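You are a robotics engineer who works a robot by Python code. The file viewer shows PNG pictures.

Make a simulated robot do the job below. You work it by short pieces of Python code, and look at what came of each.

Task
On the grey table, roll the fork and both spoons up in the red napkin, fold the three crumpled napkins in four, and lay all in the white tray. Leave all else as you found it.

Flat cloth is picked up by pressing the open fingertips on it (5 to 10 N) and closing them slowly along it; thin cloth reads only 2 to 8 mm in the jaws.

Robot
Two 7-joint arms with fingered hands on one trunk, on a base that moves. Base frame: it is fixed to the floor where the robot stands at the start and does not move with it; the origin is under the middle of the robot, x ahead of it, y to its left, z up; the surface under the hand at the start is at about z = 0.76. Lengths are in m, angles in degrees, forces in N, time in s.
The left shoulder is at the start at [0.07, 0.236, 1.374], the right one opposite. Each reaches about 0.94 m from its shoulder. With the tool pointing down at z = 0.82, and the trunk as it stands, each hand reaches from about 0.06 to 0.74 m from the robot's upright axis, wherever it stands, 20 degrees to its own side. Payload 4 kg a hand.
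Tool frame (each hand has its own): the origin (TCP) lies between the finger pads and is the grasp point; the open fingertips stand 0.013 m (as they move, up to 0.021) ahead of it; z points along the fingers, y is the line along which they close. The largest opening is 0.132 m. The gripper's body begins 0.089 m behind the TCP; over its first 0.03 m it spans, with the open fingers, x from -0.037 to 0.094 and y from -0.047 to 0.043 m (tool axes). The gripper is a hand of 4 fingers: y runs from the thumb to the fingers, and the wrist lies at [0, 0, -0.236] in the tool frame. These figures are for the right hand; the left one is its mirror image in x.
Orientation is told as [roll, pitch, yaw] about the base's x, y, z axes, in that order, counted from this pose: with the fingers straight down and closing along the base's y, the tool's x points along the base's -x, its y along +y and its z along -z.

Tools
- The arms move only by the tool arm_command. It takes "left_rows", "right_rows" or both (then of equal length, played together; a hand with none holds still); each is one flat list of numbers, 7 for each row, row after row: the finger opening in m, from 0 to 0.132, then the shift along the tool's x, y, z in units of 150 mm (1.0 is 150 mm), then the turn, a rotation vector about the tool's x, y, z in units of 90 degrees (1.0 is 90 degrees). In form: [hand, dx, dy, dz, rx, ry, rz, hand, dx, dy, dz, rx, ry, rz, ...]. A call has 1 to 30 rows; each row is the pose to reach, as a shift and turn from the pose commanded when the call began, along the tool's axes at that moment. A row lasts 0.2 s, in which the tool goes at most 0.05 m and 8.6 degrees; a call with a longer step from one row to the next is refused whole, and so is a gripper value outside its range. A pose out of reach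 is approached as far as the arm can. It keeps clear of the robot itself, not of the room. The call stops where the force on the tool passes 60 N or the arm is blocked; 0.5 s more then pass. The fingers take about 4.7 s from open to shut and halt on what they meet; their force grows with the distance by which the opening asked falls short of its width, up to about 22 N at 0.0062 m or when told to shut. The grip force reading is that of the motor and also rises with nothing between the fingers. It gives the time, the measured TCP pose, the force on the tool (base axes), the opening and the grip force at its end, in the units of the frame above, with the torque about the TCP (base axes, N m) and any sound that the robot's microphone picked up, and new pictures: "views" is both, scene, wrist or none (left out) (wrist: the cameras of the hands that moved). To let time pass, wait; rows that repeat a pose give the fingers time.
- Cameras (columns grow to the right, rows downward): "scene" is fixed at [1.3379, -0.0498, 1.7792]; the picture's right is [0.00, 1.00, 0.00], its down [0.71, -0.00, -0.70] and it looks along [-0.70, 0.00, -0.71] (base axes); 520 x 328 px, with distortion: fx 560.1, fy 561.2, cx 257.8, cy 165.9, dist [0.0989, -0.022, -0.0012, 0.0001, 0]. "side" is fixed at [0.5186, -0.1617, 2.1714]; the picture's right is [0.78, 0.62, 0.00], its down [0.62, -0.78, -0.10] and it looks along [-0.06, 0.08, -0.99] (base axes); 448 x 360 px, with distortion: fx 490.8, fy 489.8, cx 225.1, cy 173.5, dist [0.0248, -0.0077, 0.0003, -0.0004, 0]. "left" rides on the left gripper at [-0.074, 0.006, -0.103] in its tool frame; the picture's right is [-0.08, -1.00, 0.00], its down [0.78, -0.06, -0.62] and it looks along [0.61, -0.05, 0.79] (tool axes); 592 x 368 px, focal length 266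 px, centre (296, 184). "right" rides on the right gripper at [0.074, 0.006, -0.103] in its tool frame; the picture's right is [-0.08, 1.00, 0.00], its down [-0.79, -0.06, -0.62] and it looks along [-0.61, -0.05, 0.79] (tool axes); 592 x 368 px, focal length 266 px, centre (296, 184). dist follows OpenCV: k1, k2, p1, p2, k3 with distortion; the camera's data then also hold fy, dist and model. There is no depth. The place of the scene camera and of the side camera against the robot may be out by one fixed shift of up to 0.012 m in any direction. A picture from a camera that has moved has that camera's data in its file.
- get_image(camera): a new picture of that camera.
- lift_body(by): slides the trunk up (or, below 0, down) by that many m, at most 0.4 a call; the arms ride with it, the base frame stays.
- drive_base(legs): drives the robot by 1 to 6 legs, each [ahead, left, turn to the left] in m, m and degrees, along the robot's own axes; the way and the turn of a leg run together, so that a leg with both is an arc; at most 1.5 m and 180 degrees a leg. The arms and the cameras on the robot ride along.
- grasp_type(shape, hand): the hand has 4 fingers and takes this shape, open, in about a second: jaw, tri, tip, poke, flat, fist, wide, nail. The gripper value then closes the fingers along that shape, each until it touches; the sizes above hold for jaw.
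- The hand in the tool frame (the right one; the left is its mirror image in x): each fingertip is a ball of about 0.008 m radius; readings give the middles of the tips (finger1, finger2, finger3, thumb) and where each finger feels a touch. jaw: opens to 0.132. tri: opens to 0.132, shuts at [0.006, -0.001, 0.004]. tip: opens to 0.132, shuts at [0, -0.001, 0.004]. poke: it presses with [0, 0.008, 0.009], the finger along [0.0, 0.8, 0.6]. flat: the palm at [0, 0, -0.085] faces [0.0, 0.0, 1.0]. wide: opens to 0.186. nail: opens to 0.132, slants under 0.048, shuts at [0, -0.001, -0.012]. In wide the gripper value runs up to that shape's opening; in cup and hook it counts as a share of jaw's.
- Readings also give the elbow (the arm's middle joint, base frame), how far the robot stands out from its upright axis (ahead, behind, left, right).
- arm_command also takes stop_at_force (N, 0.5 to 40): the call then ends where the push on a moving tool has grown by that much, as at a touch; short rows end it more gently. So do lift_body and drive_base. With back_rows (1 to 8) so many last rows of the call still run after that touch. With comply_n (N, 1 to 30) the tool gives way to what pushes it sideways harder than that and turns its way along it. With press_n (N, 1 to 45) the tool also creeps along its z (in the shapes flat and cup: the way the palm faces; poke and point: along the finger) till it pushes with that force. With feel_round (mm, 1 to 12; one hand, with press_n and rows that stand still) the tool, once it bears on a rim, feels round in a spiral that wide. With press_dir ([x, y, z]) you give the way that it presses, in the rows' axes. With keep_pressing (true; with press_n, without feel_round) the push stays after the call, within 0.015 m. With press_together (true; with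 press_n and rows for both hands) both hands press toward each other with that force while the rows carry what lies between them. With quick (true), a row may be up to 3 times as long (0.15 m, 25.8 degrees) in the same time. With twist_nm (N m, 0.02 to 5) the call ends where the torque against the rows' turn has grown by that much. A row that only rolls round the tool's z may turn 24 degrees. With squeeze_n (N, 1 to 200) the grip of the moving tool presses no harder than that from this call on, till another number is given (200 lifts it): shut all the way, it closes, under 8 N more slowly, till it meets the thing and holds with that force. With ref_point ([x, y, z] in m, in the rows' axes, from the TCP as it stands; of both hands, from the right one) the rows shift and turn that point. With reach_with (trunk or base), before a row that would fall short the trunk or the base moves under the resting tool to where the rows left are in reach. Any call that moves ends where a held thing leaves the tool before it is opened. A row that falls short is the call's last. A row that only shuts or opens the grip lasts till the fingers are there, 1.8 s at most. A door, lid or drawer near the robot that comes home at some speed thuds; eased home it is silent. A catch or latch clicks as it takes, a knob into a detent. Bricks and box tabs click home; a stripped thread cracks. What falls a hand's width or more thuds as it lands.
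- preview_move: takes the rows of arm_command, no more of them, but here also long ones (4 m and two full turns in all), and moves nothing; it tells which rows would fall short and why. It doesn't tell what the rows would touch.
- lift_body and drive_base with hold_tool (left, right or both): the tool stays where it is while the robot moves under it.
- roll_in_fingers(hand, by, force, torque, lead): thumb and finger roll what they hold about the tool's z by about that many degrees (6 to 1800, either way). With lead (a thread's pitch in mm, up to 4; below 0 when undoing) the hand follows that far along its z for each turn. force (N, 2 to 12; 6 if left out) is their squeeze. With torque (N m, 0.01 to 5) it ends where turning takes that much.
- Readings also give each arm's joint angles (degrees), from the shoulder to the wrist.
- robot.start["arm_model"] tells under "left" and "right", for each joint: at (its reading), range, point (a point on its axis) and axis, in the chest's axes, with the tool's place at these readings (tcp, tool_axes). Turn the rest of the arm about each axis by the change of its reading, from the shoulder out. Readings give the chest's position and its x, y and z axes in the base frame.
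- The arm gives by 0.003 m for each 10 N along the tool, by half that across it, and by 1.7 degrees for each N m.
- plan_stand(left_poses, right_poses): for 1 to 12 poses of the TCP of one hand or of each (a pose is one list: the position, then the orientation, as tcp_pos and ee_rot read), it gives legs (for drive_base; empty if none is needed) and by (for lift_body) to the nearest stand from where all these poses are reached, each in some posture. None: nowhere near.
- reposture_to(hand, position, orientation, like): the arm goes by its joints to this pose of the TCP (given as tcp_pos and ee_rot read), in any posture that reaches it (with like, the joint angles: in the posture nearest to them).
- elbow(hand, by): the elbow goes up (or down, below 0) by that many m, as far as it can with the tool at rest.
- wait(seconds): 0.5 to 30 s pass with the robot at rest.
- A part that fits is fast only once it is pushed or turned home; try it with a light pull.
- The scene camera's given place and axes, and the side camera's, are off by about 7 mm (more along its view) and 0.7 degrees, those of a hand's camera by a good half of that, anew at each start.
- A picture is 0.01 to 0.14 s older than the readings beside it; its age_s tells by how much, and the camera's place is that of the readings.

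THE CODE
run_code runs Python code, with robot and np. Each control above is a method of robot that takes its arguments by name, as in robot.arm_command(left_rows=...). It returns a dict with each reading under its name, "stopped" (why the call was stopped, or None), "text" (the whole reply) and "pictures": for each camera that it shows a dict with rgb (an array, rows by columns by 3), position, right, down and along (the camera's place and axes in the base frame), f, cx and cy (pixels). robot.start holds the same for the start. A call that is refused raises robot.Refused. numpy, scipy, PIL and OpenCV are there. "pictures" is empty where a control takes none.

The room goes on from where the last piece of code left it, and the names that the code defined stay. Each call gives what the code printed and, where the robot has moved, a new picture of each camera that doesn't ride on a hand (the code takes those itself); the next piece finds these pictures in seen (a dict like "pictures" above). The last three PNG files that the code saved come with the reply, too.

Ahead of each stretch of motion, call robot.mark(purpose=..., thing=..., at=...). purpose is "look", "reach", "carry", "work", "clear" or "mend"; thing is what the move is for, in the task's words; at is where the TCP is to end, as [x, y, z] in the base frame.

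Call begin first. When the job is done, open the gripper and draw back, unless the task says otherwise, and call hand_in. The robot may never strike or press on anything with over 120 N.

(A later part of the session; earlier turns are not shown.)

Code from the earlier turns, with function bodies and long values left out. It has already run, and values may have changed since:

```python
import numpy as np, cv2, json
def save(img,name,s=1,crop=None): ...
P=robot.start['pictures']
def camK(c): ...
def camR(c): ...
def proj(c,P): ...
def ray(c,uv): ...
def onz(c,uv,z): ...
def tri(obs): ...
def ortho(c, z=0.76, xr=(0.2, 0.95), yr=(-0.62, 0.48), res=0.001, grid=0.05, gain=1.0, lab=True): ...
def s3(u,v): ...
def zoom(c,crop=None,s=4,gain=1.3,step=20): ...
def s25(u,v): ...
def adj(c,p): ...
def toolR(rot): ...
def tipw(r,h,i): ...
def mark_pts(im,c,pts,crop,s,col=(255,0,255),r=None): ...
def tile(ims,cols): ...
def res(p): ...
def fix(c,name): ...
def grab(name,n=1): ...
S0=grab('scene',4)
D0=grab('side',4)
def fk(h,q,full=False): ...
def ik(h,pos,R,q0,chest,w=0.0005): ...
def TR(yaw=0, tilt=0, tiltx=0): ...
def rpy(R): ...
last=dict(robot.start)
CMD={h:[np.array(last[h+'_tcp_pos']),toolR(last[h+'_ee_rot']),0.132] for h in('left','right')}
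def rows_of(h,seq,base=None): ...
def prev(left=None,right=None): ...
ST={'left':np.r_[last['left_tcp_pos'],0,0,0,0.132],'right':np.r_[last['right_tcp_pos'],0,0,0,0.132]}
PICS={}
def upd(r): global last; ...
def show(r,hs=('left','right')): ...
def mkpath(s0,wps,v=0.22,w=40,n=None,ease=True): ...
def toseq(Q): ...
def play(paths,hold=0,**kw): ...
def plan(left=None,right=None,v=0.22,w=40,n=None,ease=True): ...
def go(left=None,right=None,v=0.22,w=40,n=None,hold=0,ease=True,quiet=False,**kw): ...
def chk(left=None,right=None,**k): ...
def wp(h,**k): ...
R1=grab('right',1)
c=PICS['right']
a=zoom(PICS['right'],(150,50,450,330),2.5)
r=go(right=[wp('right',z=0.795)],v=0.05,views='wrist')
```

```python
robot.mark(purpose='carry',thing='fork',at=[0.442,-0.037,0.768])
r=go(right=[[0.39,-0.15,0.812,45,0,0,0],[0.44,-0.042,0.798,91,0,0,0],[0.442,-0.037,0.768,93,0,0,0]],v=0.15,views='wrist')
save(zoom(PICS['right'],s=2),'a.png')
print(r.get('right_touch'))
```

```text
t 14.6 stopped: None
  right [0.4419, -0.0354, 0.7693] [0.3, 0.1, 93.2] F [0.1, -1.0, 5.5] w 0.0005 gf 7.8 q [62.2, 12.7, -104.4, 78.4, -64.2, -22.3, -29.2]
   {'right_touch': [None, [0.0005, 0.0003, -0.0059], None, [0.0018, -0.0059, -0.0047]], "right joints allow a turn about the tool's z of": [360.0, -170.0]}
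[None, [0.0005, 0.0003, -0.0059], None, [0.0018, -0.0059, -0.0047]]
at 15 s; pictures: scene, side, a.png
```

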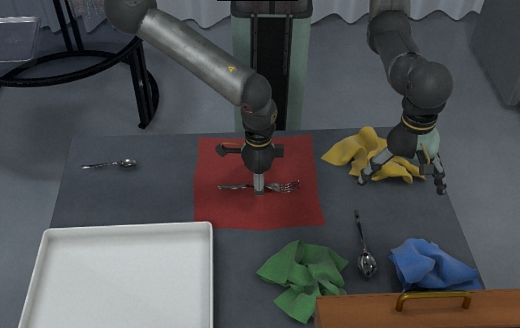

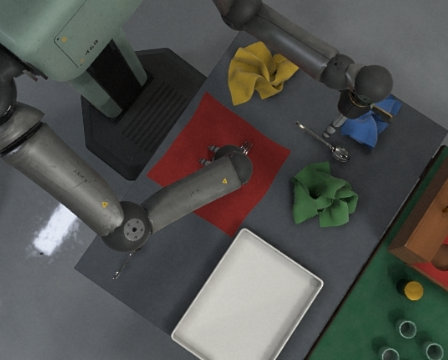

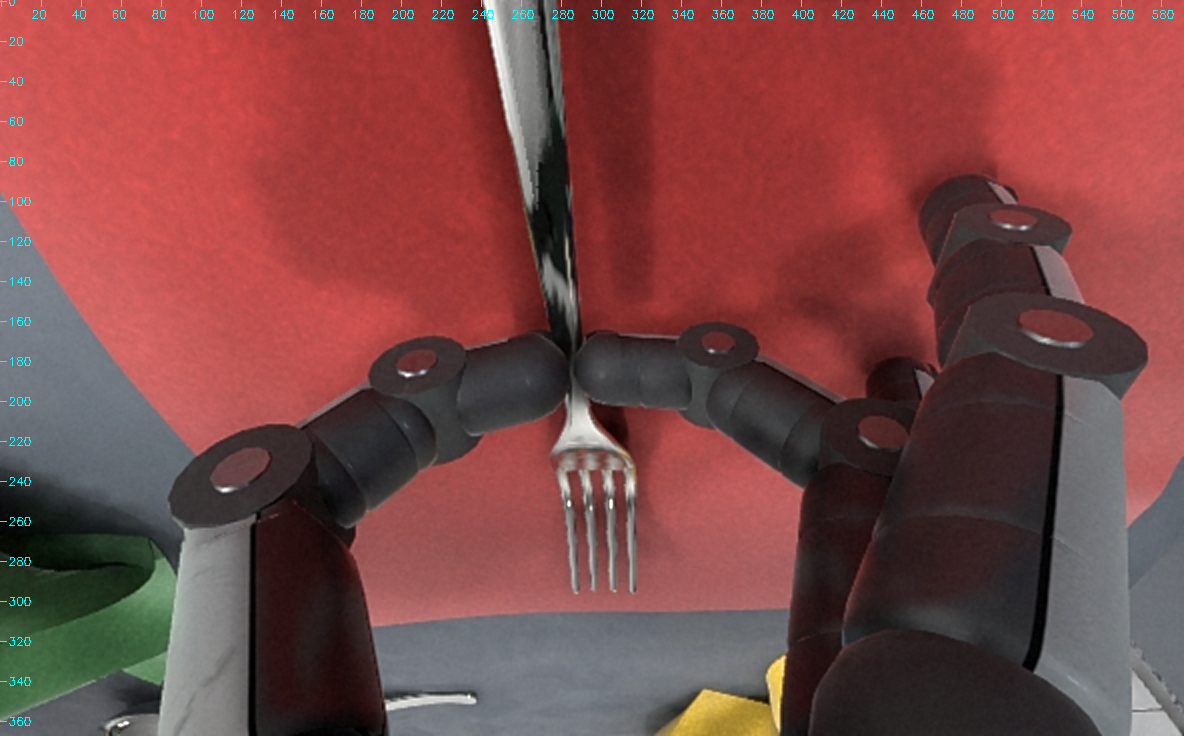

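```python
robot.mark(purpose='clear',thing='fork',at=[0.44,-0.05,0.81])
ST['right'][2]=CMD['right'][0][2]
r=go(right=[wp('right',g=0.022,dz=0.001)],n=4,quiet=True)
print(r['right_grip_width'])
robot.mark(purpose='reach',thing='teaspoon',at=[0.366,-0.398,0.76])
r=go(right=[[0.441,-0.042,0.805,93,0,0,0.022],[0.40,-0.22,0.825,93.5,0,0,0.022],[0.367,-0.39,0.805,94.4,0,0,0.022],[0.3655,-0.398,0.775,94.4,0,0,0.022]],v=0.2,views='wrist')
save(zoom(PICS['right'],s=2.5),'a.png')
R2=PICS['right']
```

```text
0.0218
t 19.0 stopped: None
  right [0.3653, -0.3983, 0.7744] [0.1, -0.1, 94.2] F [-0.6, 0.1, 0.5] w 0.0221 gf 0.2 q [59.9, 66.1, -108.0, 99.3, -45.8, -18.3, -66.5]
   {"right joints allow a turn about the tool's z of": [240.0, -110.0]}
at 19 s; pictures: scene, side, a.png
```

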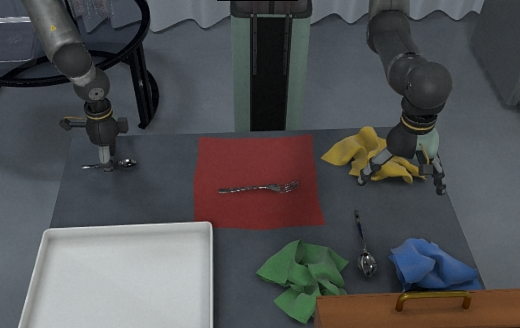

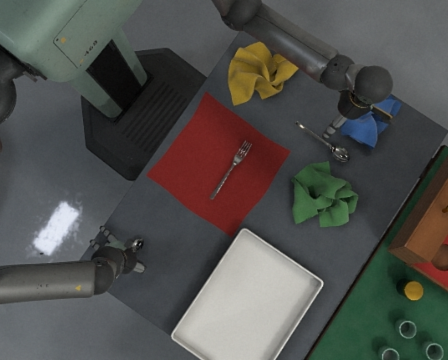

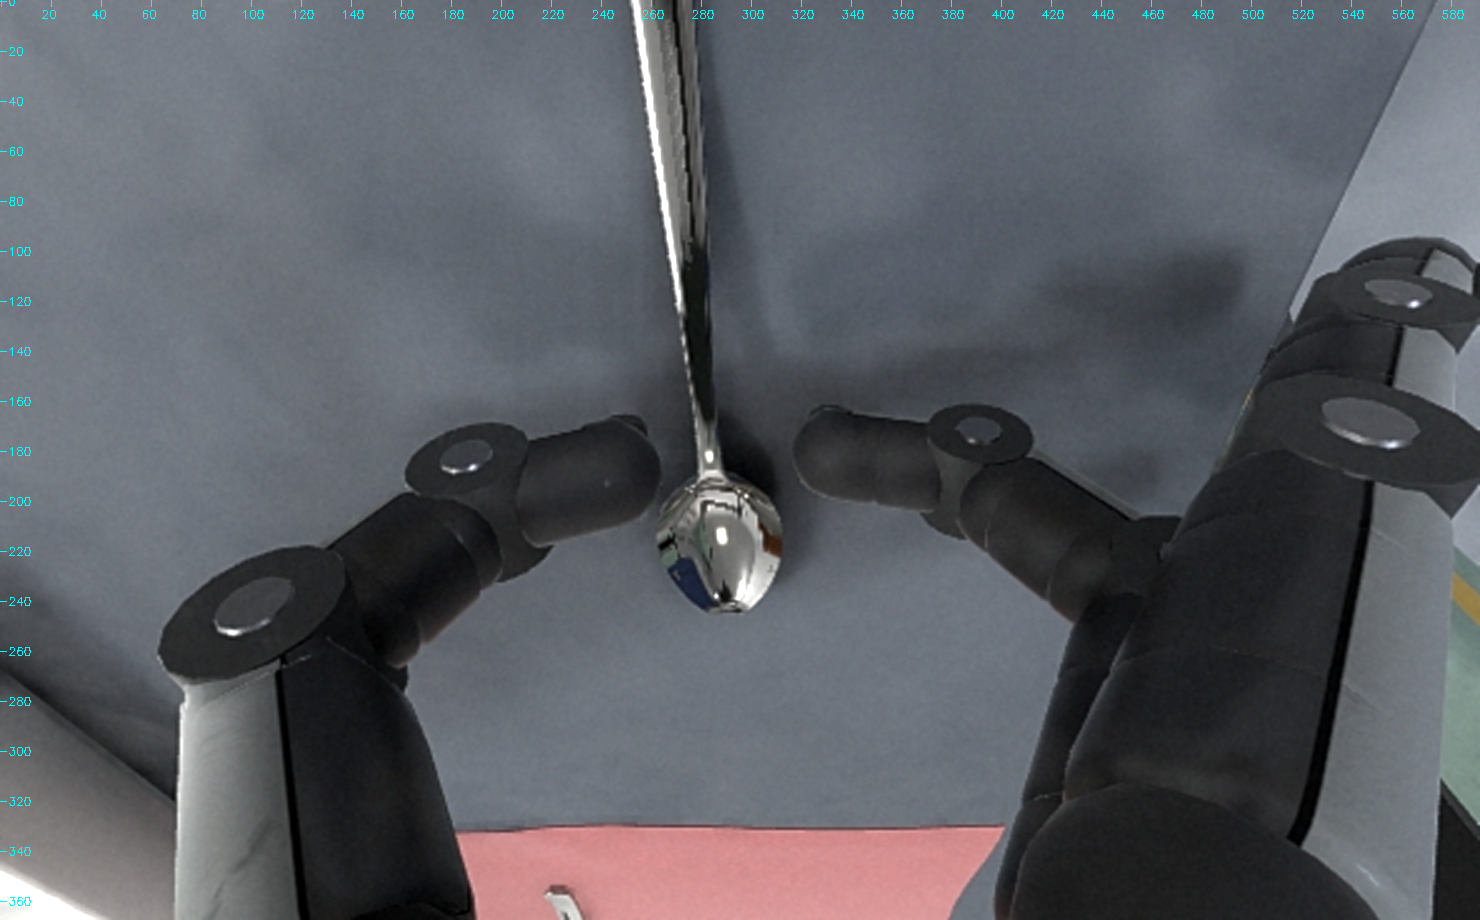

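```python
print('neck',tri([(P['right'],s25(1083,85)),(R2,s25(710,477))]))
print('tip',tri([(P['right'],s25(1210,55)),(R2,s25(729,612))]))
print(onz(R2,[s25(676,3),s25(700,350),s25(710,477)],0.77).round(4))
print('big neck',tri([(P['left'],s25(885,62)),(D0,s3(999,446)),(S0,s3(1097,752))]))
ch=np.array(last['chest position'])
q=np.array([60,30,-85,75,-70,-10,30.])
for x,y,z,yaw in[(0.612,0.196,0.86,-180),(0.612,0.196,0.76,-180),(0.53,0.08,0.81,-225),(0.46,-0.04,0.77,-267),(0.54,0.035,0.772,-267)]:
    q,e1,e2=ik('left',np.array([x,y,z]),TR(yaw),q,ch); print(q.round(),round(e1,4),round(e2,1),(fk('left',q,True)[2][3]+ch).round(2))
S2=grab('scene',2); D2=grab('side',2)
kw=dict(z=0.768,xr=(0.38,0.74),yr=(-0.22,0.3),res=0.0006,gain=1.5,grid=0.02)
save(tile([ortho(S2,**kw),ortho(D2,**kw)],1),'a.png')
```

```text
neck (array([ 0.36976036, -0.37563214,  0.75781199]), [0.0025172231842615547, 0.0025172231842617364])
tip (array([ 0.36421525, -0.3349279 ,  0.76358287]), [0.0042528612393659074, 0.004252861239365928])
[[ 0.3731 -0.4662  0.77  ]
 [ 0.3722 -0.4143  0.77  ]
 [ 0.3714 -0.3844  0.77  ]]
big neck (array([0.63368745, 0.19215627, 0.78423824]), [0.002338602673373968, 0.0019155911779819032, 0.0008740024044209324])
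[ 69.  22. -88.  55. -74. -12.  31.] 0.0 0.0 [0.38 0.34 1.26]
[ 62.  11. -95.  31. -61.  -5.  20.] 0.0001 0.0 [0.38 0.27 1.21]
[  67.   15. -101.   68.  -67.  -14.    8.] 0.0 0.0 [0.39 0.29 1.24]
[  66.   -2. -112.   64.  -61.  -13.  -20.] 0.0 0.0 [0.38 0.19 1.22]
[  69.    2. -114.   54.  -58.   -3.  -32.] 0.0 0.0 [0.39 0.22 1.24]
at 19 s; pictures: a.png
```

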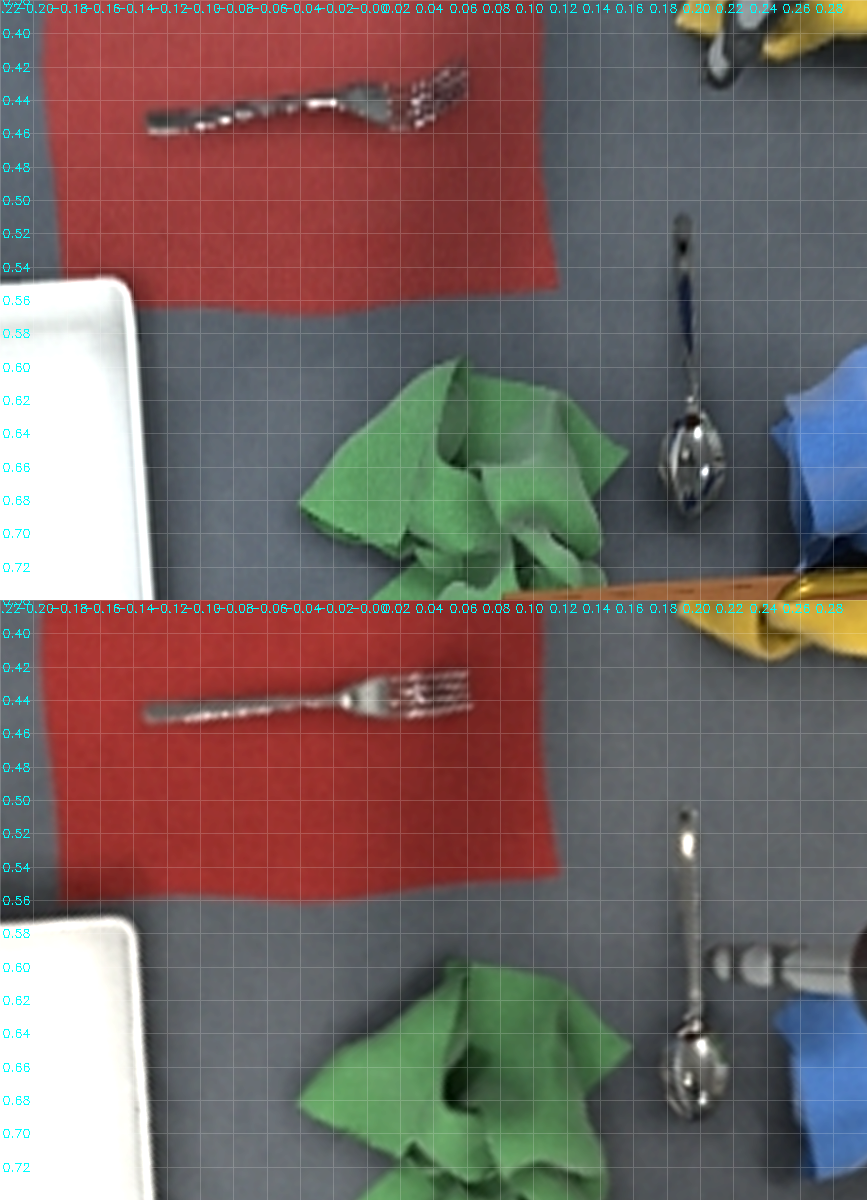

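```python
robot.mark(purpose='reach',thing='teaspoon',at=[0.3695,-0.396,0.7575])
r=go(right=[[0.3695,-0.396,0.767,93,0,0,0.022],[0.3695,-0.396,0.7575,93,0,0,0.022]],v=0.03,stop_at_force=3)
r=go(right=[wp('right',g=0)],n=6,squeeze_n=8,views='wrist'); print(r.get('right_touch'))
a=zoom(PICS['right'],(150,50,450,330),2.5)
if r['right_gripper_force']>3:
    robot.mark(purpose='carry',thing='teaspoon',at=[0.40,-0.30,0.82])
    r=go(right=[wp('right',z=0.785),wp('right',x=0.40,y=-0.32,z=0.82)],v=0.12,views='wrist'); print(r.get('right_touch'))
save(np.hstack([a,zoom(PICS['right'],(150,50,450,330),2.5)]),'a.png')
```

```text
t 20.4 stopped: None
  right [0.3699, -0.3959, 0.7575] [0.2, -0.3, 93.4] F [-0.2, 0.3, 0.3] w 0.0221 gf 0.1 q [59.7, 63.5, -109.9, 96.0, -43.5, -17.2, -65.9]
   {"right joints allow a turn about the tool's z of": [250.0, -120.0]}
t 22.1 stopped: None
  right [0.369, -0.3966, 0.7576] [0.0, 0.2, 92.9] F [-1.3, 0.0, 2.1] w 0.001 gf 7.9 q [59.6, 63.6, -109.9, 96.4, -43.5, -18.0, -65.2]
   {'left_mean force': [-0.05, -0.2, 0.09], 'right_mean force': [-0.18, 0.19, 0.83], 'right_touch': [[0.0234, 0.0979, -0.0009], None, [-0.0227, 0.0978, -0.0022], None], "right joints allow a turn about the tool's z of": [250.0, -120.0]}
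[[0.0234, 0.0979, -0.0009], None, [-0.0227, 0.0978, -0.0022], None]
t 24.0 stopped: None
  right [0.401, -0.3193, 0.8198] [-0.3, 0.2, 92.9] F [-0.3, -0.3, -0.3] w 0.0 gf 7.9 q [66.4, 58.4, -106.0, 105.1, -57.2, -21.2, -50.5]
   {"right joints allow a turn about the tool's z of": [230.0, -130.0]}
None
at 24 s; pictures: scene, side, a.png
```

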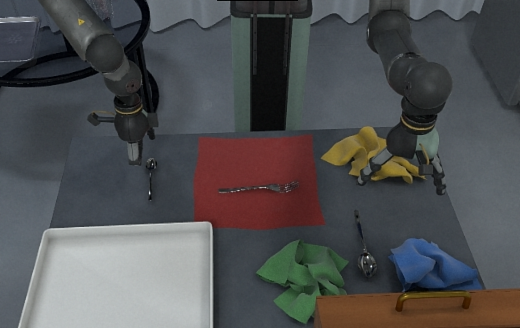

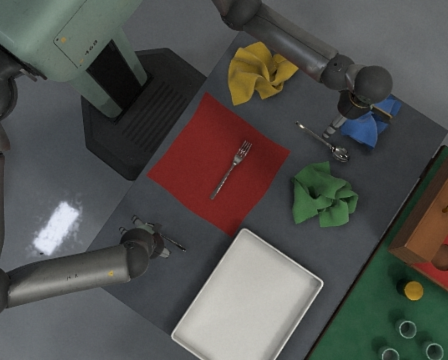

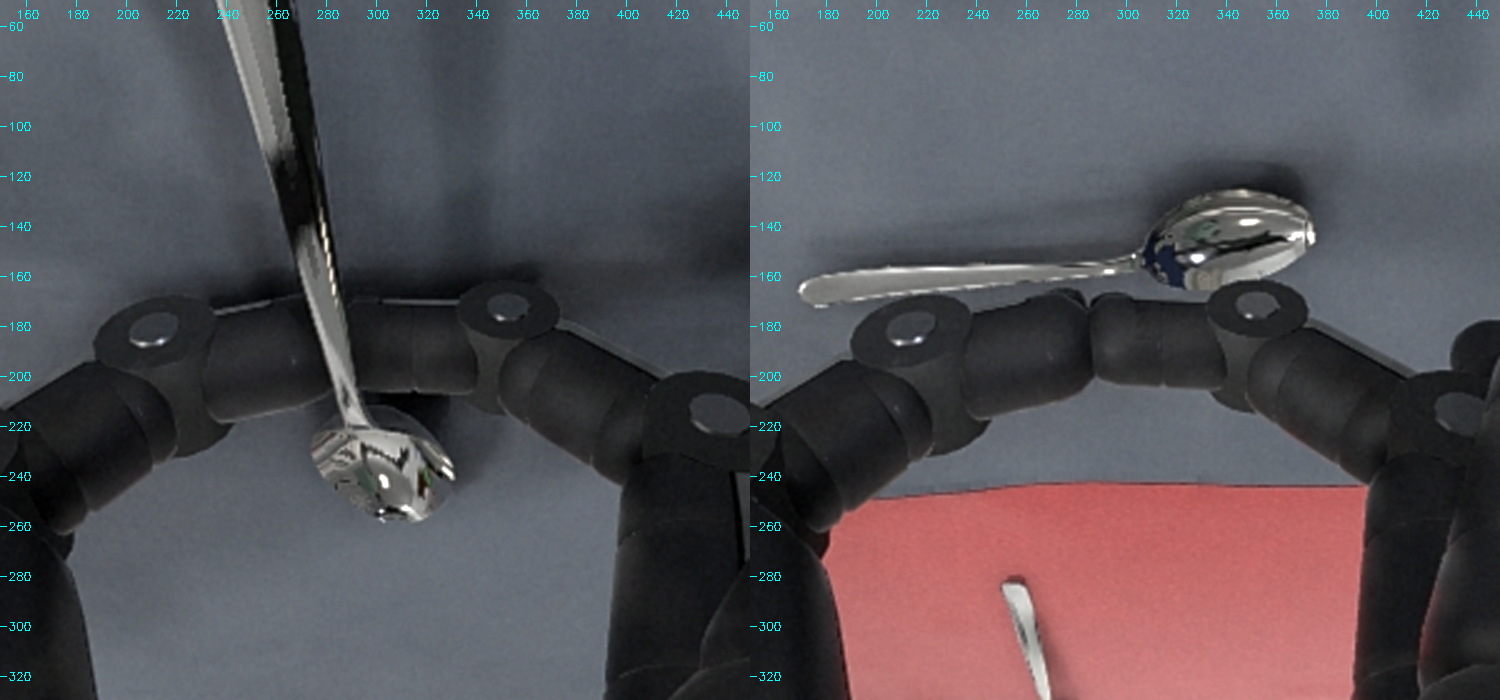

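```python
R3=grab('right',1); S3=grab('scene',3); D3=grab('side',3)
kw=dict(z=0.761,xr=(0.32,0.53),yr=(-0.38,-0.24),res=0.0003,gain=1.5,grid=0.02)
save(tile([ortho(R3,**kw),ortho(S3,**kw),ortho(D3,**kw)],3),'a.png')
save(tile([zoom(R3,(160,110,390,190),5),np.hstack([zoom(S3,(130,150,175,205),8,step=10),zoom(D3,(140,215,200,270),8,step=10)])],1),'b.png')
```

```text
at 24 s; pictures: a.png, b.png
```

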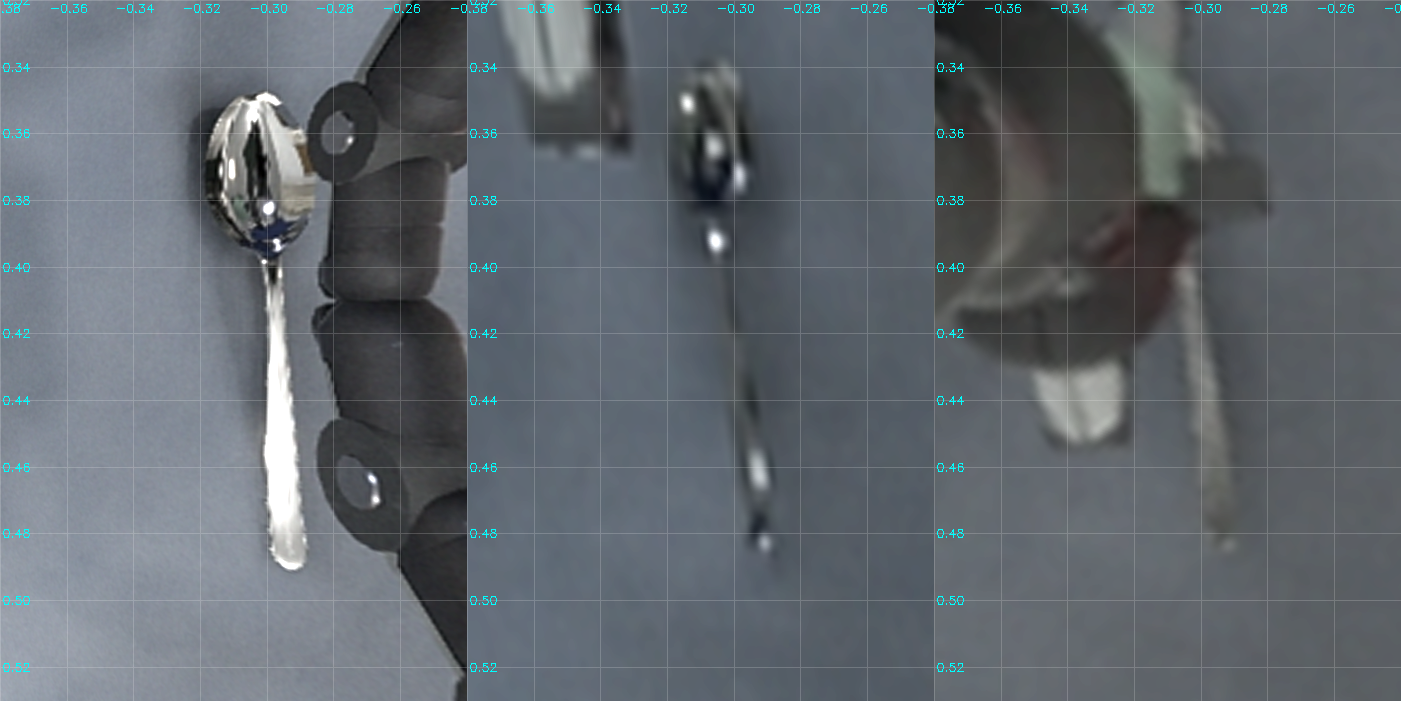

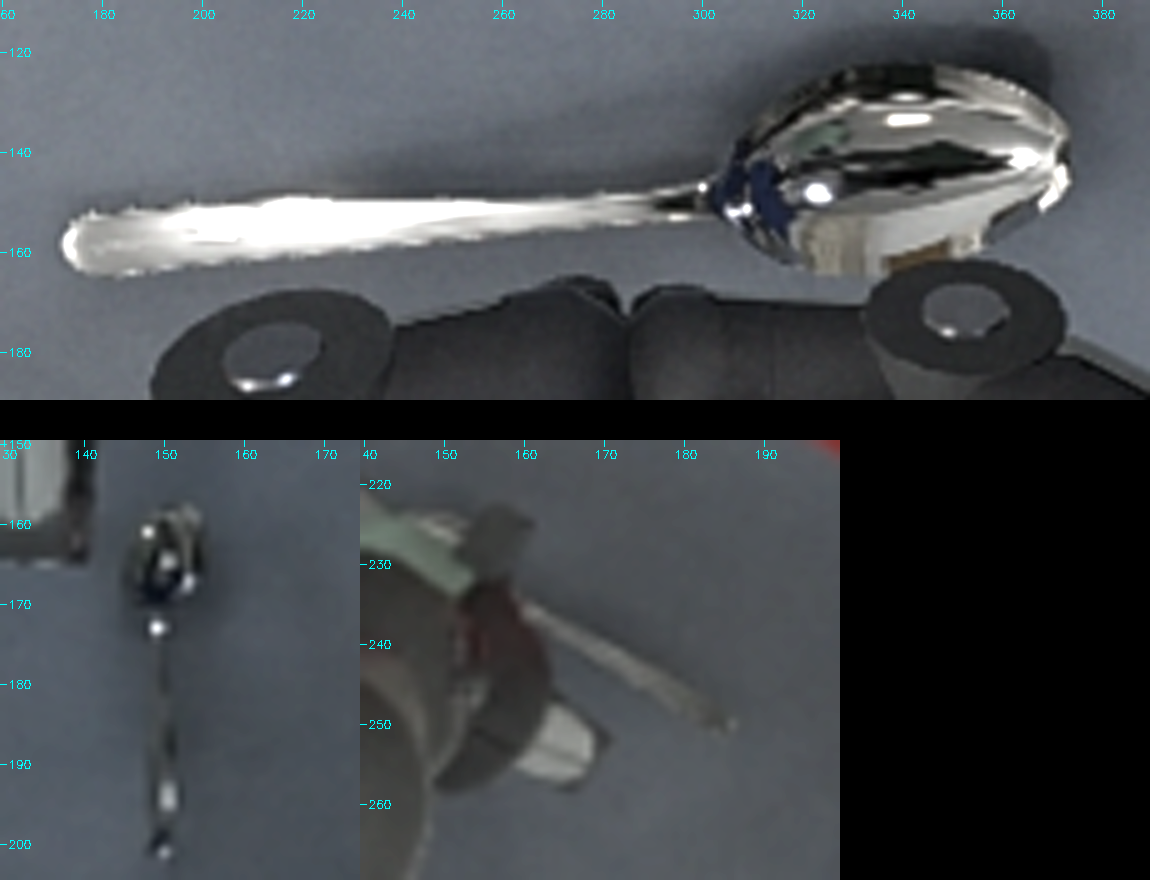

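```python
robot.mark(purpose='mend',thing='teaspoon',at=[0.406,-0.302,0.765])
r=go(right=[[0.405,-0.304,0.80,15,0,0,0.022],[0.406,-0.302,0.778,5,0,0,0.022]],v=0.1,views='wrist')
R4=PICS['right']
save(zoom(R4,s=2.5),'a.png')
```

```text
t 27.6 stopped: None
  right [0.4054, -0.3026, 0.7783] [0.3, 0.3, 4.7] F [-0.4, -0.1, 0.3] w 0.0221 gf 0.1 q [54.2, 53.9, -94.7, 97.4, -57.6, -24.0, 32.5]
   {"right joints allow a turn about the tool's z of": [150.0, -220.0]}
at 28 s; pictures: scene, side, a.png
```

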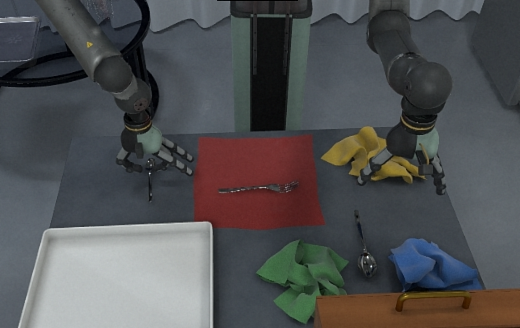

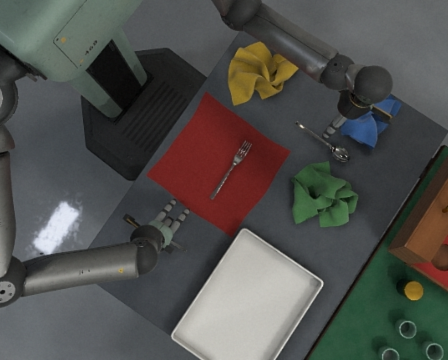

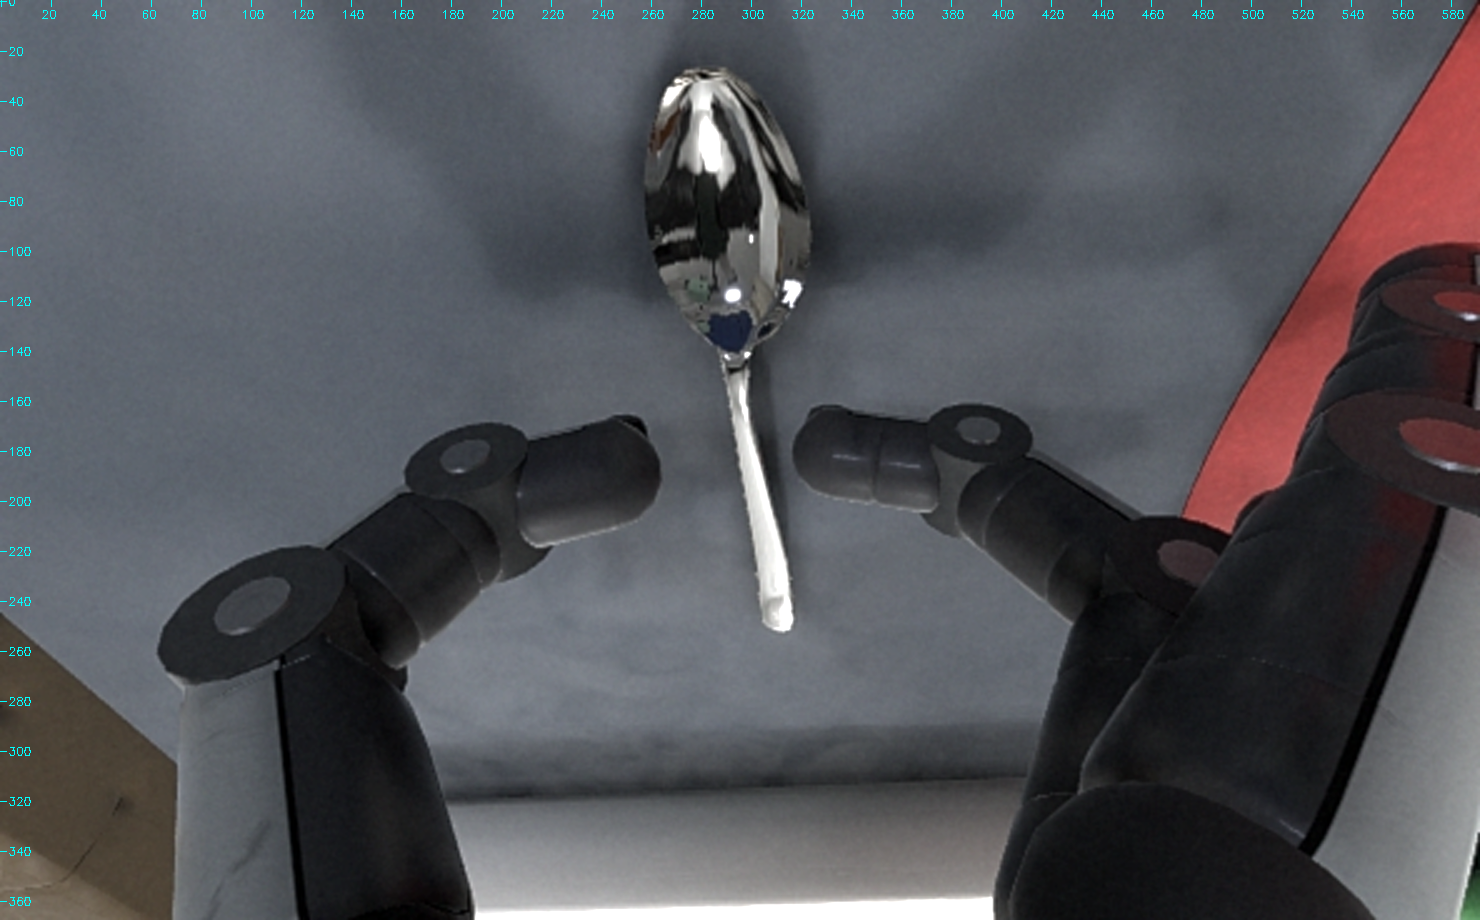

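```python
def z5(u,v): return (160+u/5-.5,110+v/5-.5)
for n,a,b in[('neck',z5(708,200),s25(735,355)),('end',z5(62,244),s25(779,631)),('tip',z5(1070,160),s25(707,68))]:
    print(n,tri([(R3,a),(R4,b)]))
for z in(0.77,0.775): print(onz(R4,[s25(735,355),s25(742,420)],z).round(4))
```

```text
neck (array([ 0.39648959, -0.30289817,  0.76540985]), [0.0017246375430846582, 0.0017246375430846007])
end (array([ 0.4932737 , -0.29092881,  0.75579689]), [0.00028330577265453066, 0.00028330577265447564])
tip (array([ 0.34762264, -0.30702851,  0.76441301]), [0.0019337573882096545, 0.0019337573882096354])
[[ 0.3925 -0.304   0.77  ]
 [ 0.4073 -0.3026  0.77  ]]
[[ 0.3897 -0.3039  0.775 ]
 [ 0.4039 -0.3026  0.775 ]]
at 28 s; pictures: none, as the robot has not moved
```

```python
r=go(right=[[0.405,-0.301,0.7635,5,0,0,0.022]],v=0.04)
r=go(right=[wp('right',g=0)],n=6,squeeze_n=8,views='wrist'); t=r.get('right_touch')
a=zoom(PICS['right'],(150,50,450,330),2.5)
if t and t[1] and t[3] and t[1][2]>-0.0135:
    robot.mark(purpose='carry',thing='teaspoon',at=[0.41,-0.28,0.80])
    r=go(right=[wp('right',z=0.78),wp('right',x=0.41,y=-0.29,z=0.80,yaw=20)],v=0.08,views='wrist')
save(np.hstack([a,zoom(PICS['right'],(150,50,450,330),2.5)]),'a.png')
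```

```text
t 28.8 stopped: None
  right [0.4051, -0.3004, 0.7642] [-0.1, -0.1, 5.2] F [-0.3, -0.1, 0.0] w 0.0221 gf 0.1 q [54.0, 52.5, -96.9, 95.6, -54.9, -24.6, 31.4]
   {"right joints allow a turn about the tool's z of": [150.0, -220.0]}
t 30.6 stopped: None
  right [0.4051, -0.3007, 0.7638] [-0.2, -0.1, 5.2] F [-0.4, 0.2, 3.3] w 0.0002 gf 4.6 q [54.0, 52.5, -96.8, 95.5, -54.9, -24.5, 31.3]
   {'left_mean force': [-0.09, -0.22, -0.17], 'right_mean force': [-0.38, -0.06, 0.72], 'right_touch': [None, [0.0006, -0.0002, -0.0083], None, [-0.001, -0.0048, -0.0067]], "right joints allow a turn about the tool's z of": [150.0, -220.0]}
t 32.2 stopped: None
  right [0.41, -0.2906, 0.799] [0.2, 0.1, 20.0] F [-0.3, -0.1, -0.5] w 0.0 gf 4.6 q [58.1, 53.5, -96.7, 100.4, -60.1, -23.7, 21.6]
   {'right_touch': [None, [-0.0008, -0.0007, -0.0059], None, [0.0003, -0.004, -0.0055]], "right joints allow a turn about the tool's z of": [160.0, -210.0]}
at 32 s; pictures: scene, side, a.png
```

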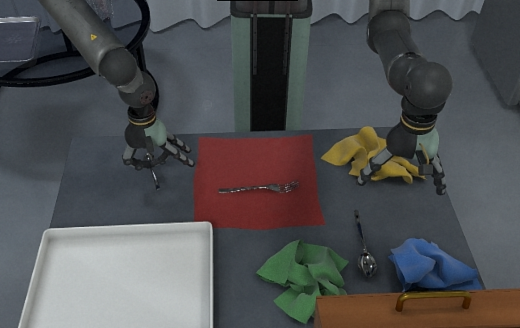

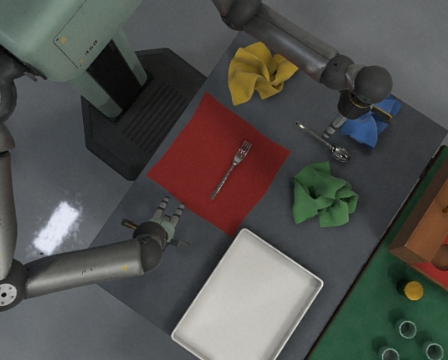

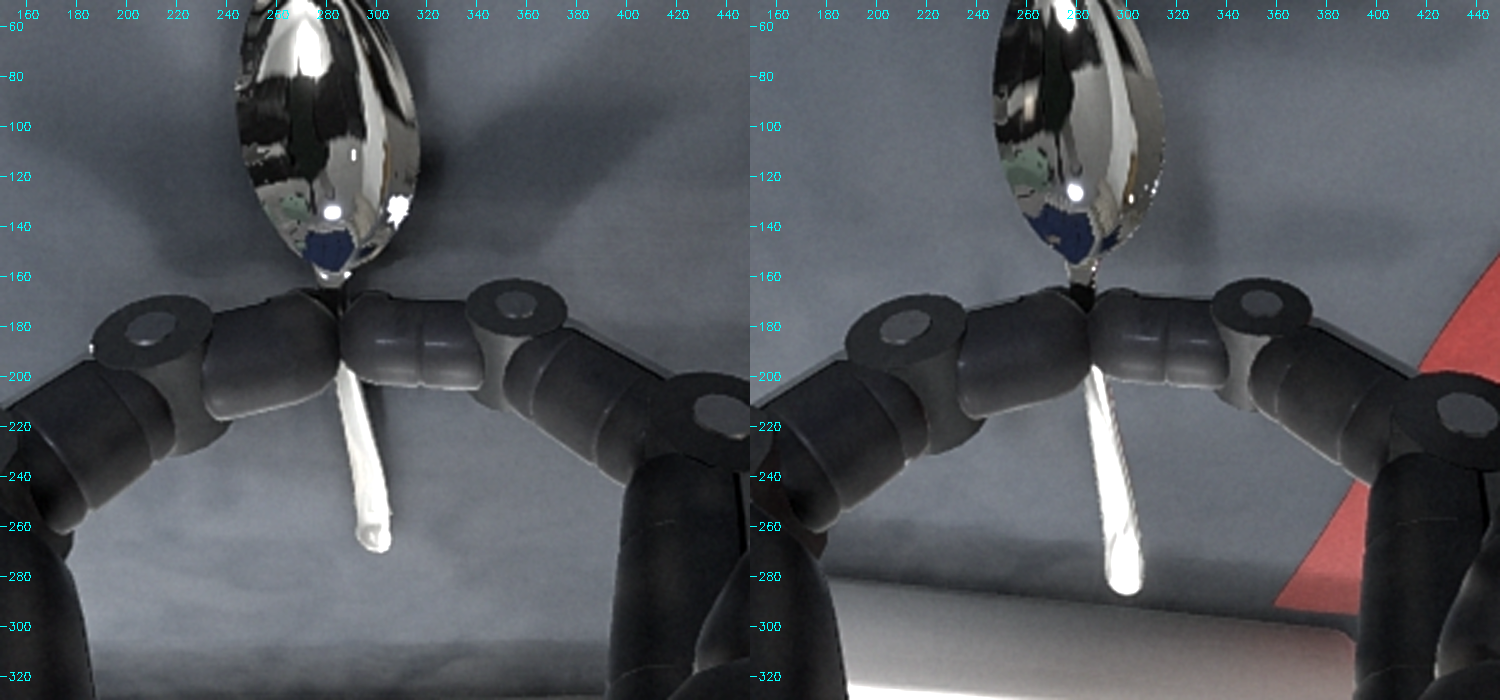

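```python
robot.mark(purpose='reach',thing='big spoon',at=[0.603,0.196,0.778])
r=upd(robot.reposture_to(hand='left',position=[0.595,0.2,0.89],orientation=[0,0,-178],like=[72,30,-88,62,-72,-10,25]))
show(r)
ST['left']=np.r_[CMD['left'][0],-178,0,0,0.132]
```

```text
t 36.3 stopped: None
  left [0.5951, 0.2002, 0.8896] [0.0, 0.1, -177.8] F [0.1, -0.4, -0.2] w 0.1318 gf 0.1 q [72.9, 27.8, -91.1, 68.2, -75.6, -10.7, 41.4]
  right [0.4102, -0.2905, 0.799] [0.2, 0.1, 19.9] F [0.1, 0.1, -0.2] w 0.0 gf 5.0 q [58.2, 53.6, -96.6, 100.6, -60.2, -23.7, 21.8]
   {'right_touch': [None, [-0.0004, -0.0007, -0.0064], None, [-0.0002, -0.0043, -0.0052]]}
at 36 s; pictures: scene, side
```

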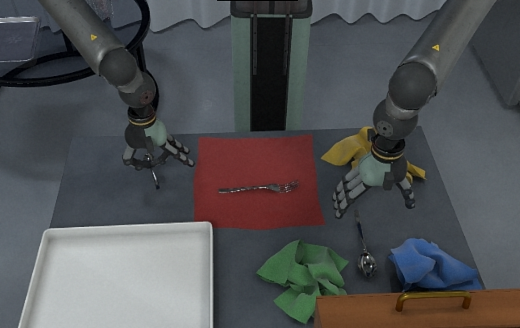

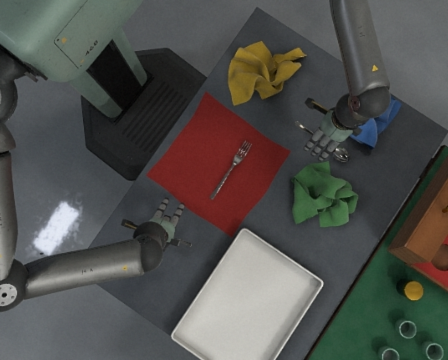

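```python
L1=grab('left',1); D4=grab('side',3); S4=grab('scene',3)
r=go(left=[[0.603,0.196,0.80,-178,0,0,0.026]],v=0.1,n=17,views='wrist')
L2=PICS['left']; print(r['left_fingertips'])
save(zoom(L1,s=2.5),'a.png'); save(zoom(L2,s=2.5),'b.png')
S5=grab('scene',3)
save(zoom(S5,(300,130,440,290),6,1.5,10),'c.png')
```

```text
t 40.1 stopped: None
  left [0.6034, 0.195, 0.8002] [0.0, -0.1, -178.2] F [-0.1, -0.1, -0.1] w 0.0259 gf 0.0 q [66.2, 19.6, -94.7, 50.4, -65.6, -9.2, 31.5]
   {'right_touch': [None, [-0.0009, -0.0006, -0.006], None, [0.0005, -0.0035, -0.0045]], "left joints allow a turn about the tool's z of": [230.0, -330.0]}
[[-0.0232, 0.0213, 0.0053], [0.0002, 0.0207, 0.0047], [0.0229, 0.0212, 0.0051], [0.0001, -0.0235, 0.0045]]
at 40 s; pictures: scene, side, a.png, b.png, c.png
```

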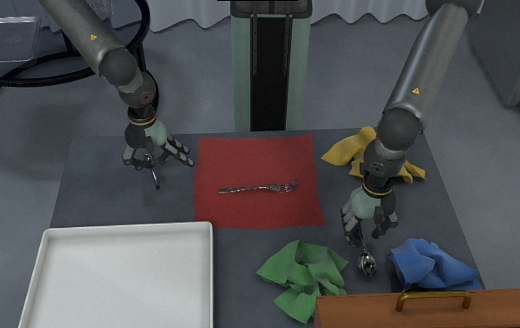

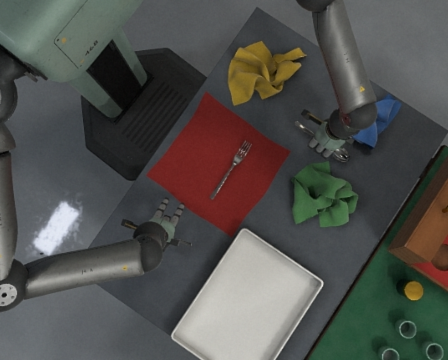

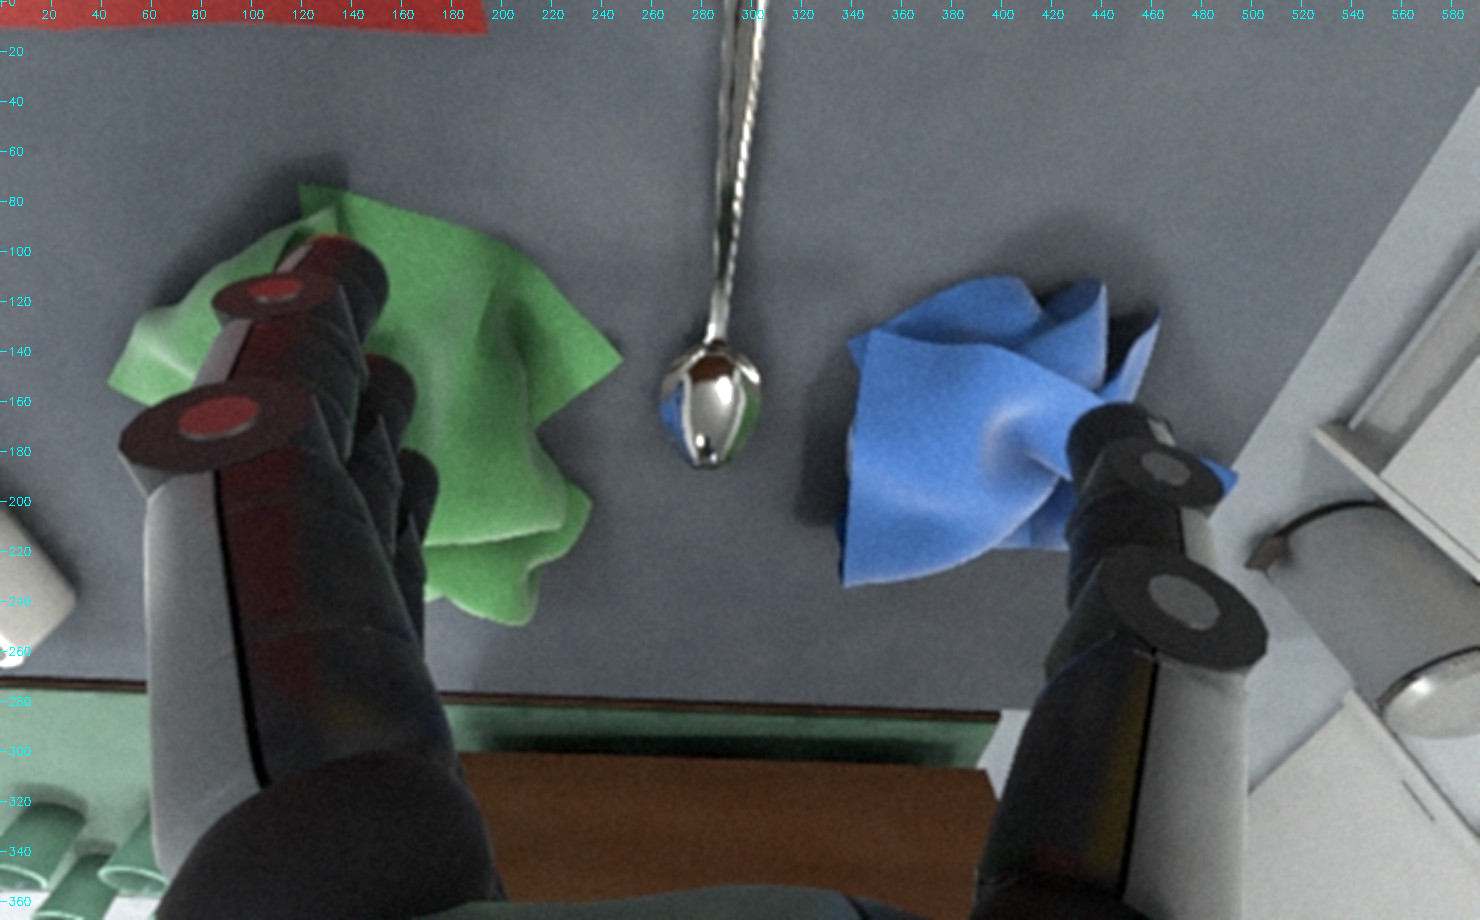

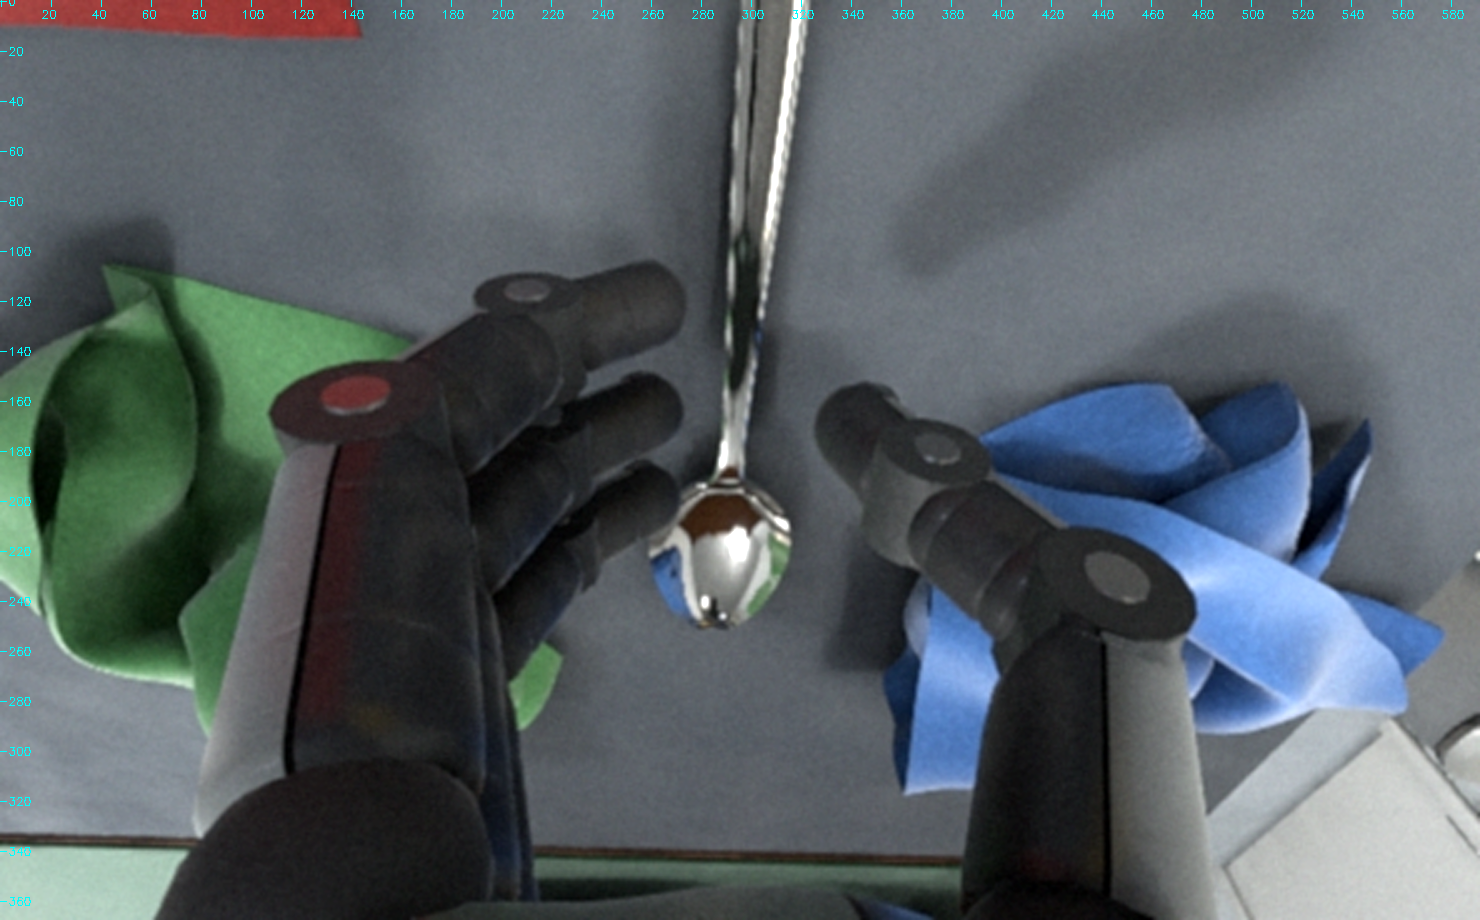

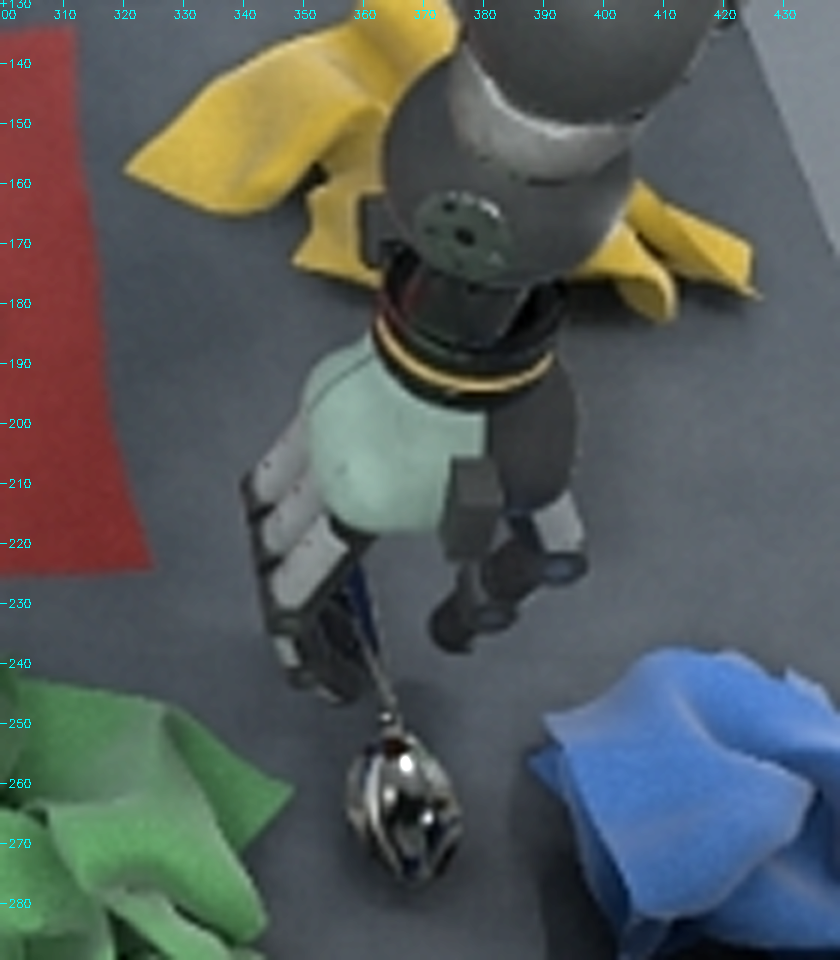

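```python
for n,a,b in[('neck',(715,343),(732,478)),('tip',(707,467),(714,628)),('redFL',(487,34),(361,37)),('gr',(299,183),(102,265)),('blueC',(1238,474),(1444,634))]:
    print(n,tri([(L1,s25(*a)),(L2,s25(*b))]))
print(tri([(L2,s25(732,478)),(S5,(300+392/6-.5,130+735/6-.5)),(D0,s3(1001,447))]))
for z in(0.77,0.776): print(onz(L2,[s25(772,3),s25(745,300),s25(736,420),s25(732,478)],z).round(4).tolist())
```

```text
neck (array([0.64170263, 0.19612137, 0.76702518]), [0.000595664239013656, 0.0005956642390136546])
tip (array([0.69784817, 0.19707481, 0.77232216]), [0.0003488797146519156, 0.00034887971465191395])
redFL (array([0.55142634, 0.11911038, 0.75903304]), [0.0005148720892619864, 0.0005148720892621395])
gr (array([0.60195703, 0.05138303, 0.75932888]), [0.0003870526752423025, 0.0003870526752422499])
blueC (array([0.67396244, 0.42063763, 0.77449386]), [3.863476293466312e-06, 3.8634762935715285e-06])
(array([0.63544045, 0.19416205, 0.77678605]), [0.002408567532538231, 0.002221497127691595, 0.002759763722494727])
[[0.5371, 0.193, 0.77], [0.5897, 0.1944, 0.77], [0.6209, 0.1957, 0.77], [0.6391, 0.1965, 0.77]]
[[0.5368, 0.1927, 0.776], [0.587, 0.194, 0.776], [0.6168, 0.1953, 0.776], [0.6342, 0.1961, 0.776]]
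at 40 s; pictures: none, as the robot has not moved
```

```python
r=go(left=[[0.606,0.1938,0.7765,-178,0,0,0.022]],v=0.05)
r=go(left=[wp('left',g=0)],n=6,squeeze_n=10,views='wrist'); t=r.get('left_touch'); print(r['left_fingertips'])
a=zoom(PICS['left'],(150,50,450,330),2.5)
save(a,'a.png')
```

```text
t 41.6 stopped: None
  left [0.6057, 0.1939, 0.7764] [-0.1, -0.1, -178.3] F [-0.4, -0.3, 0.0] w 0.0218 gf 0.1 q [64.3, 16.3, -95.9, 43.6, -63.0, -7.6, 28.4]
   {'right_touch': [None, [-0.001, -0.0018, -0.0061], None, [0.0004, -0.0037, -0.0055]], "left joints allow a turn about the tool's z of": [230.0, -320.0]}
t 43.3 stopped: None
  left [0.6063, 0.1943, 0.7761] [-0.1, -0.2, -177.8] F [-0.3, -0.2, -0.3] w 0.0006 gf 10.4 q [64.3, 16.0, -95.8, 42.9, -63.1, -7.5, 28.6]
   {'left_mean force': [-0.23, -0.19, -0.11], 'right_mean force': [-0.03, 0.07, -0.2], 'right_touch': [None, [-0.0011, -0.0003, -0.0063], None, [0.0001, -0.004, -0.0051]], "left joints allow a turn about the tool's z of": [230.0, -320.0]}
[[-0.0232, 0.0039, 0.0026], [-0.0002, 0.0077, 0.0051], [0.0235, 0.0028, 0.0024], [0.0003, -0.0044, 0.0006]]
at 43 s; pictures: scene, side, a.png
```

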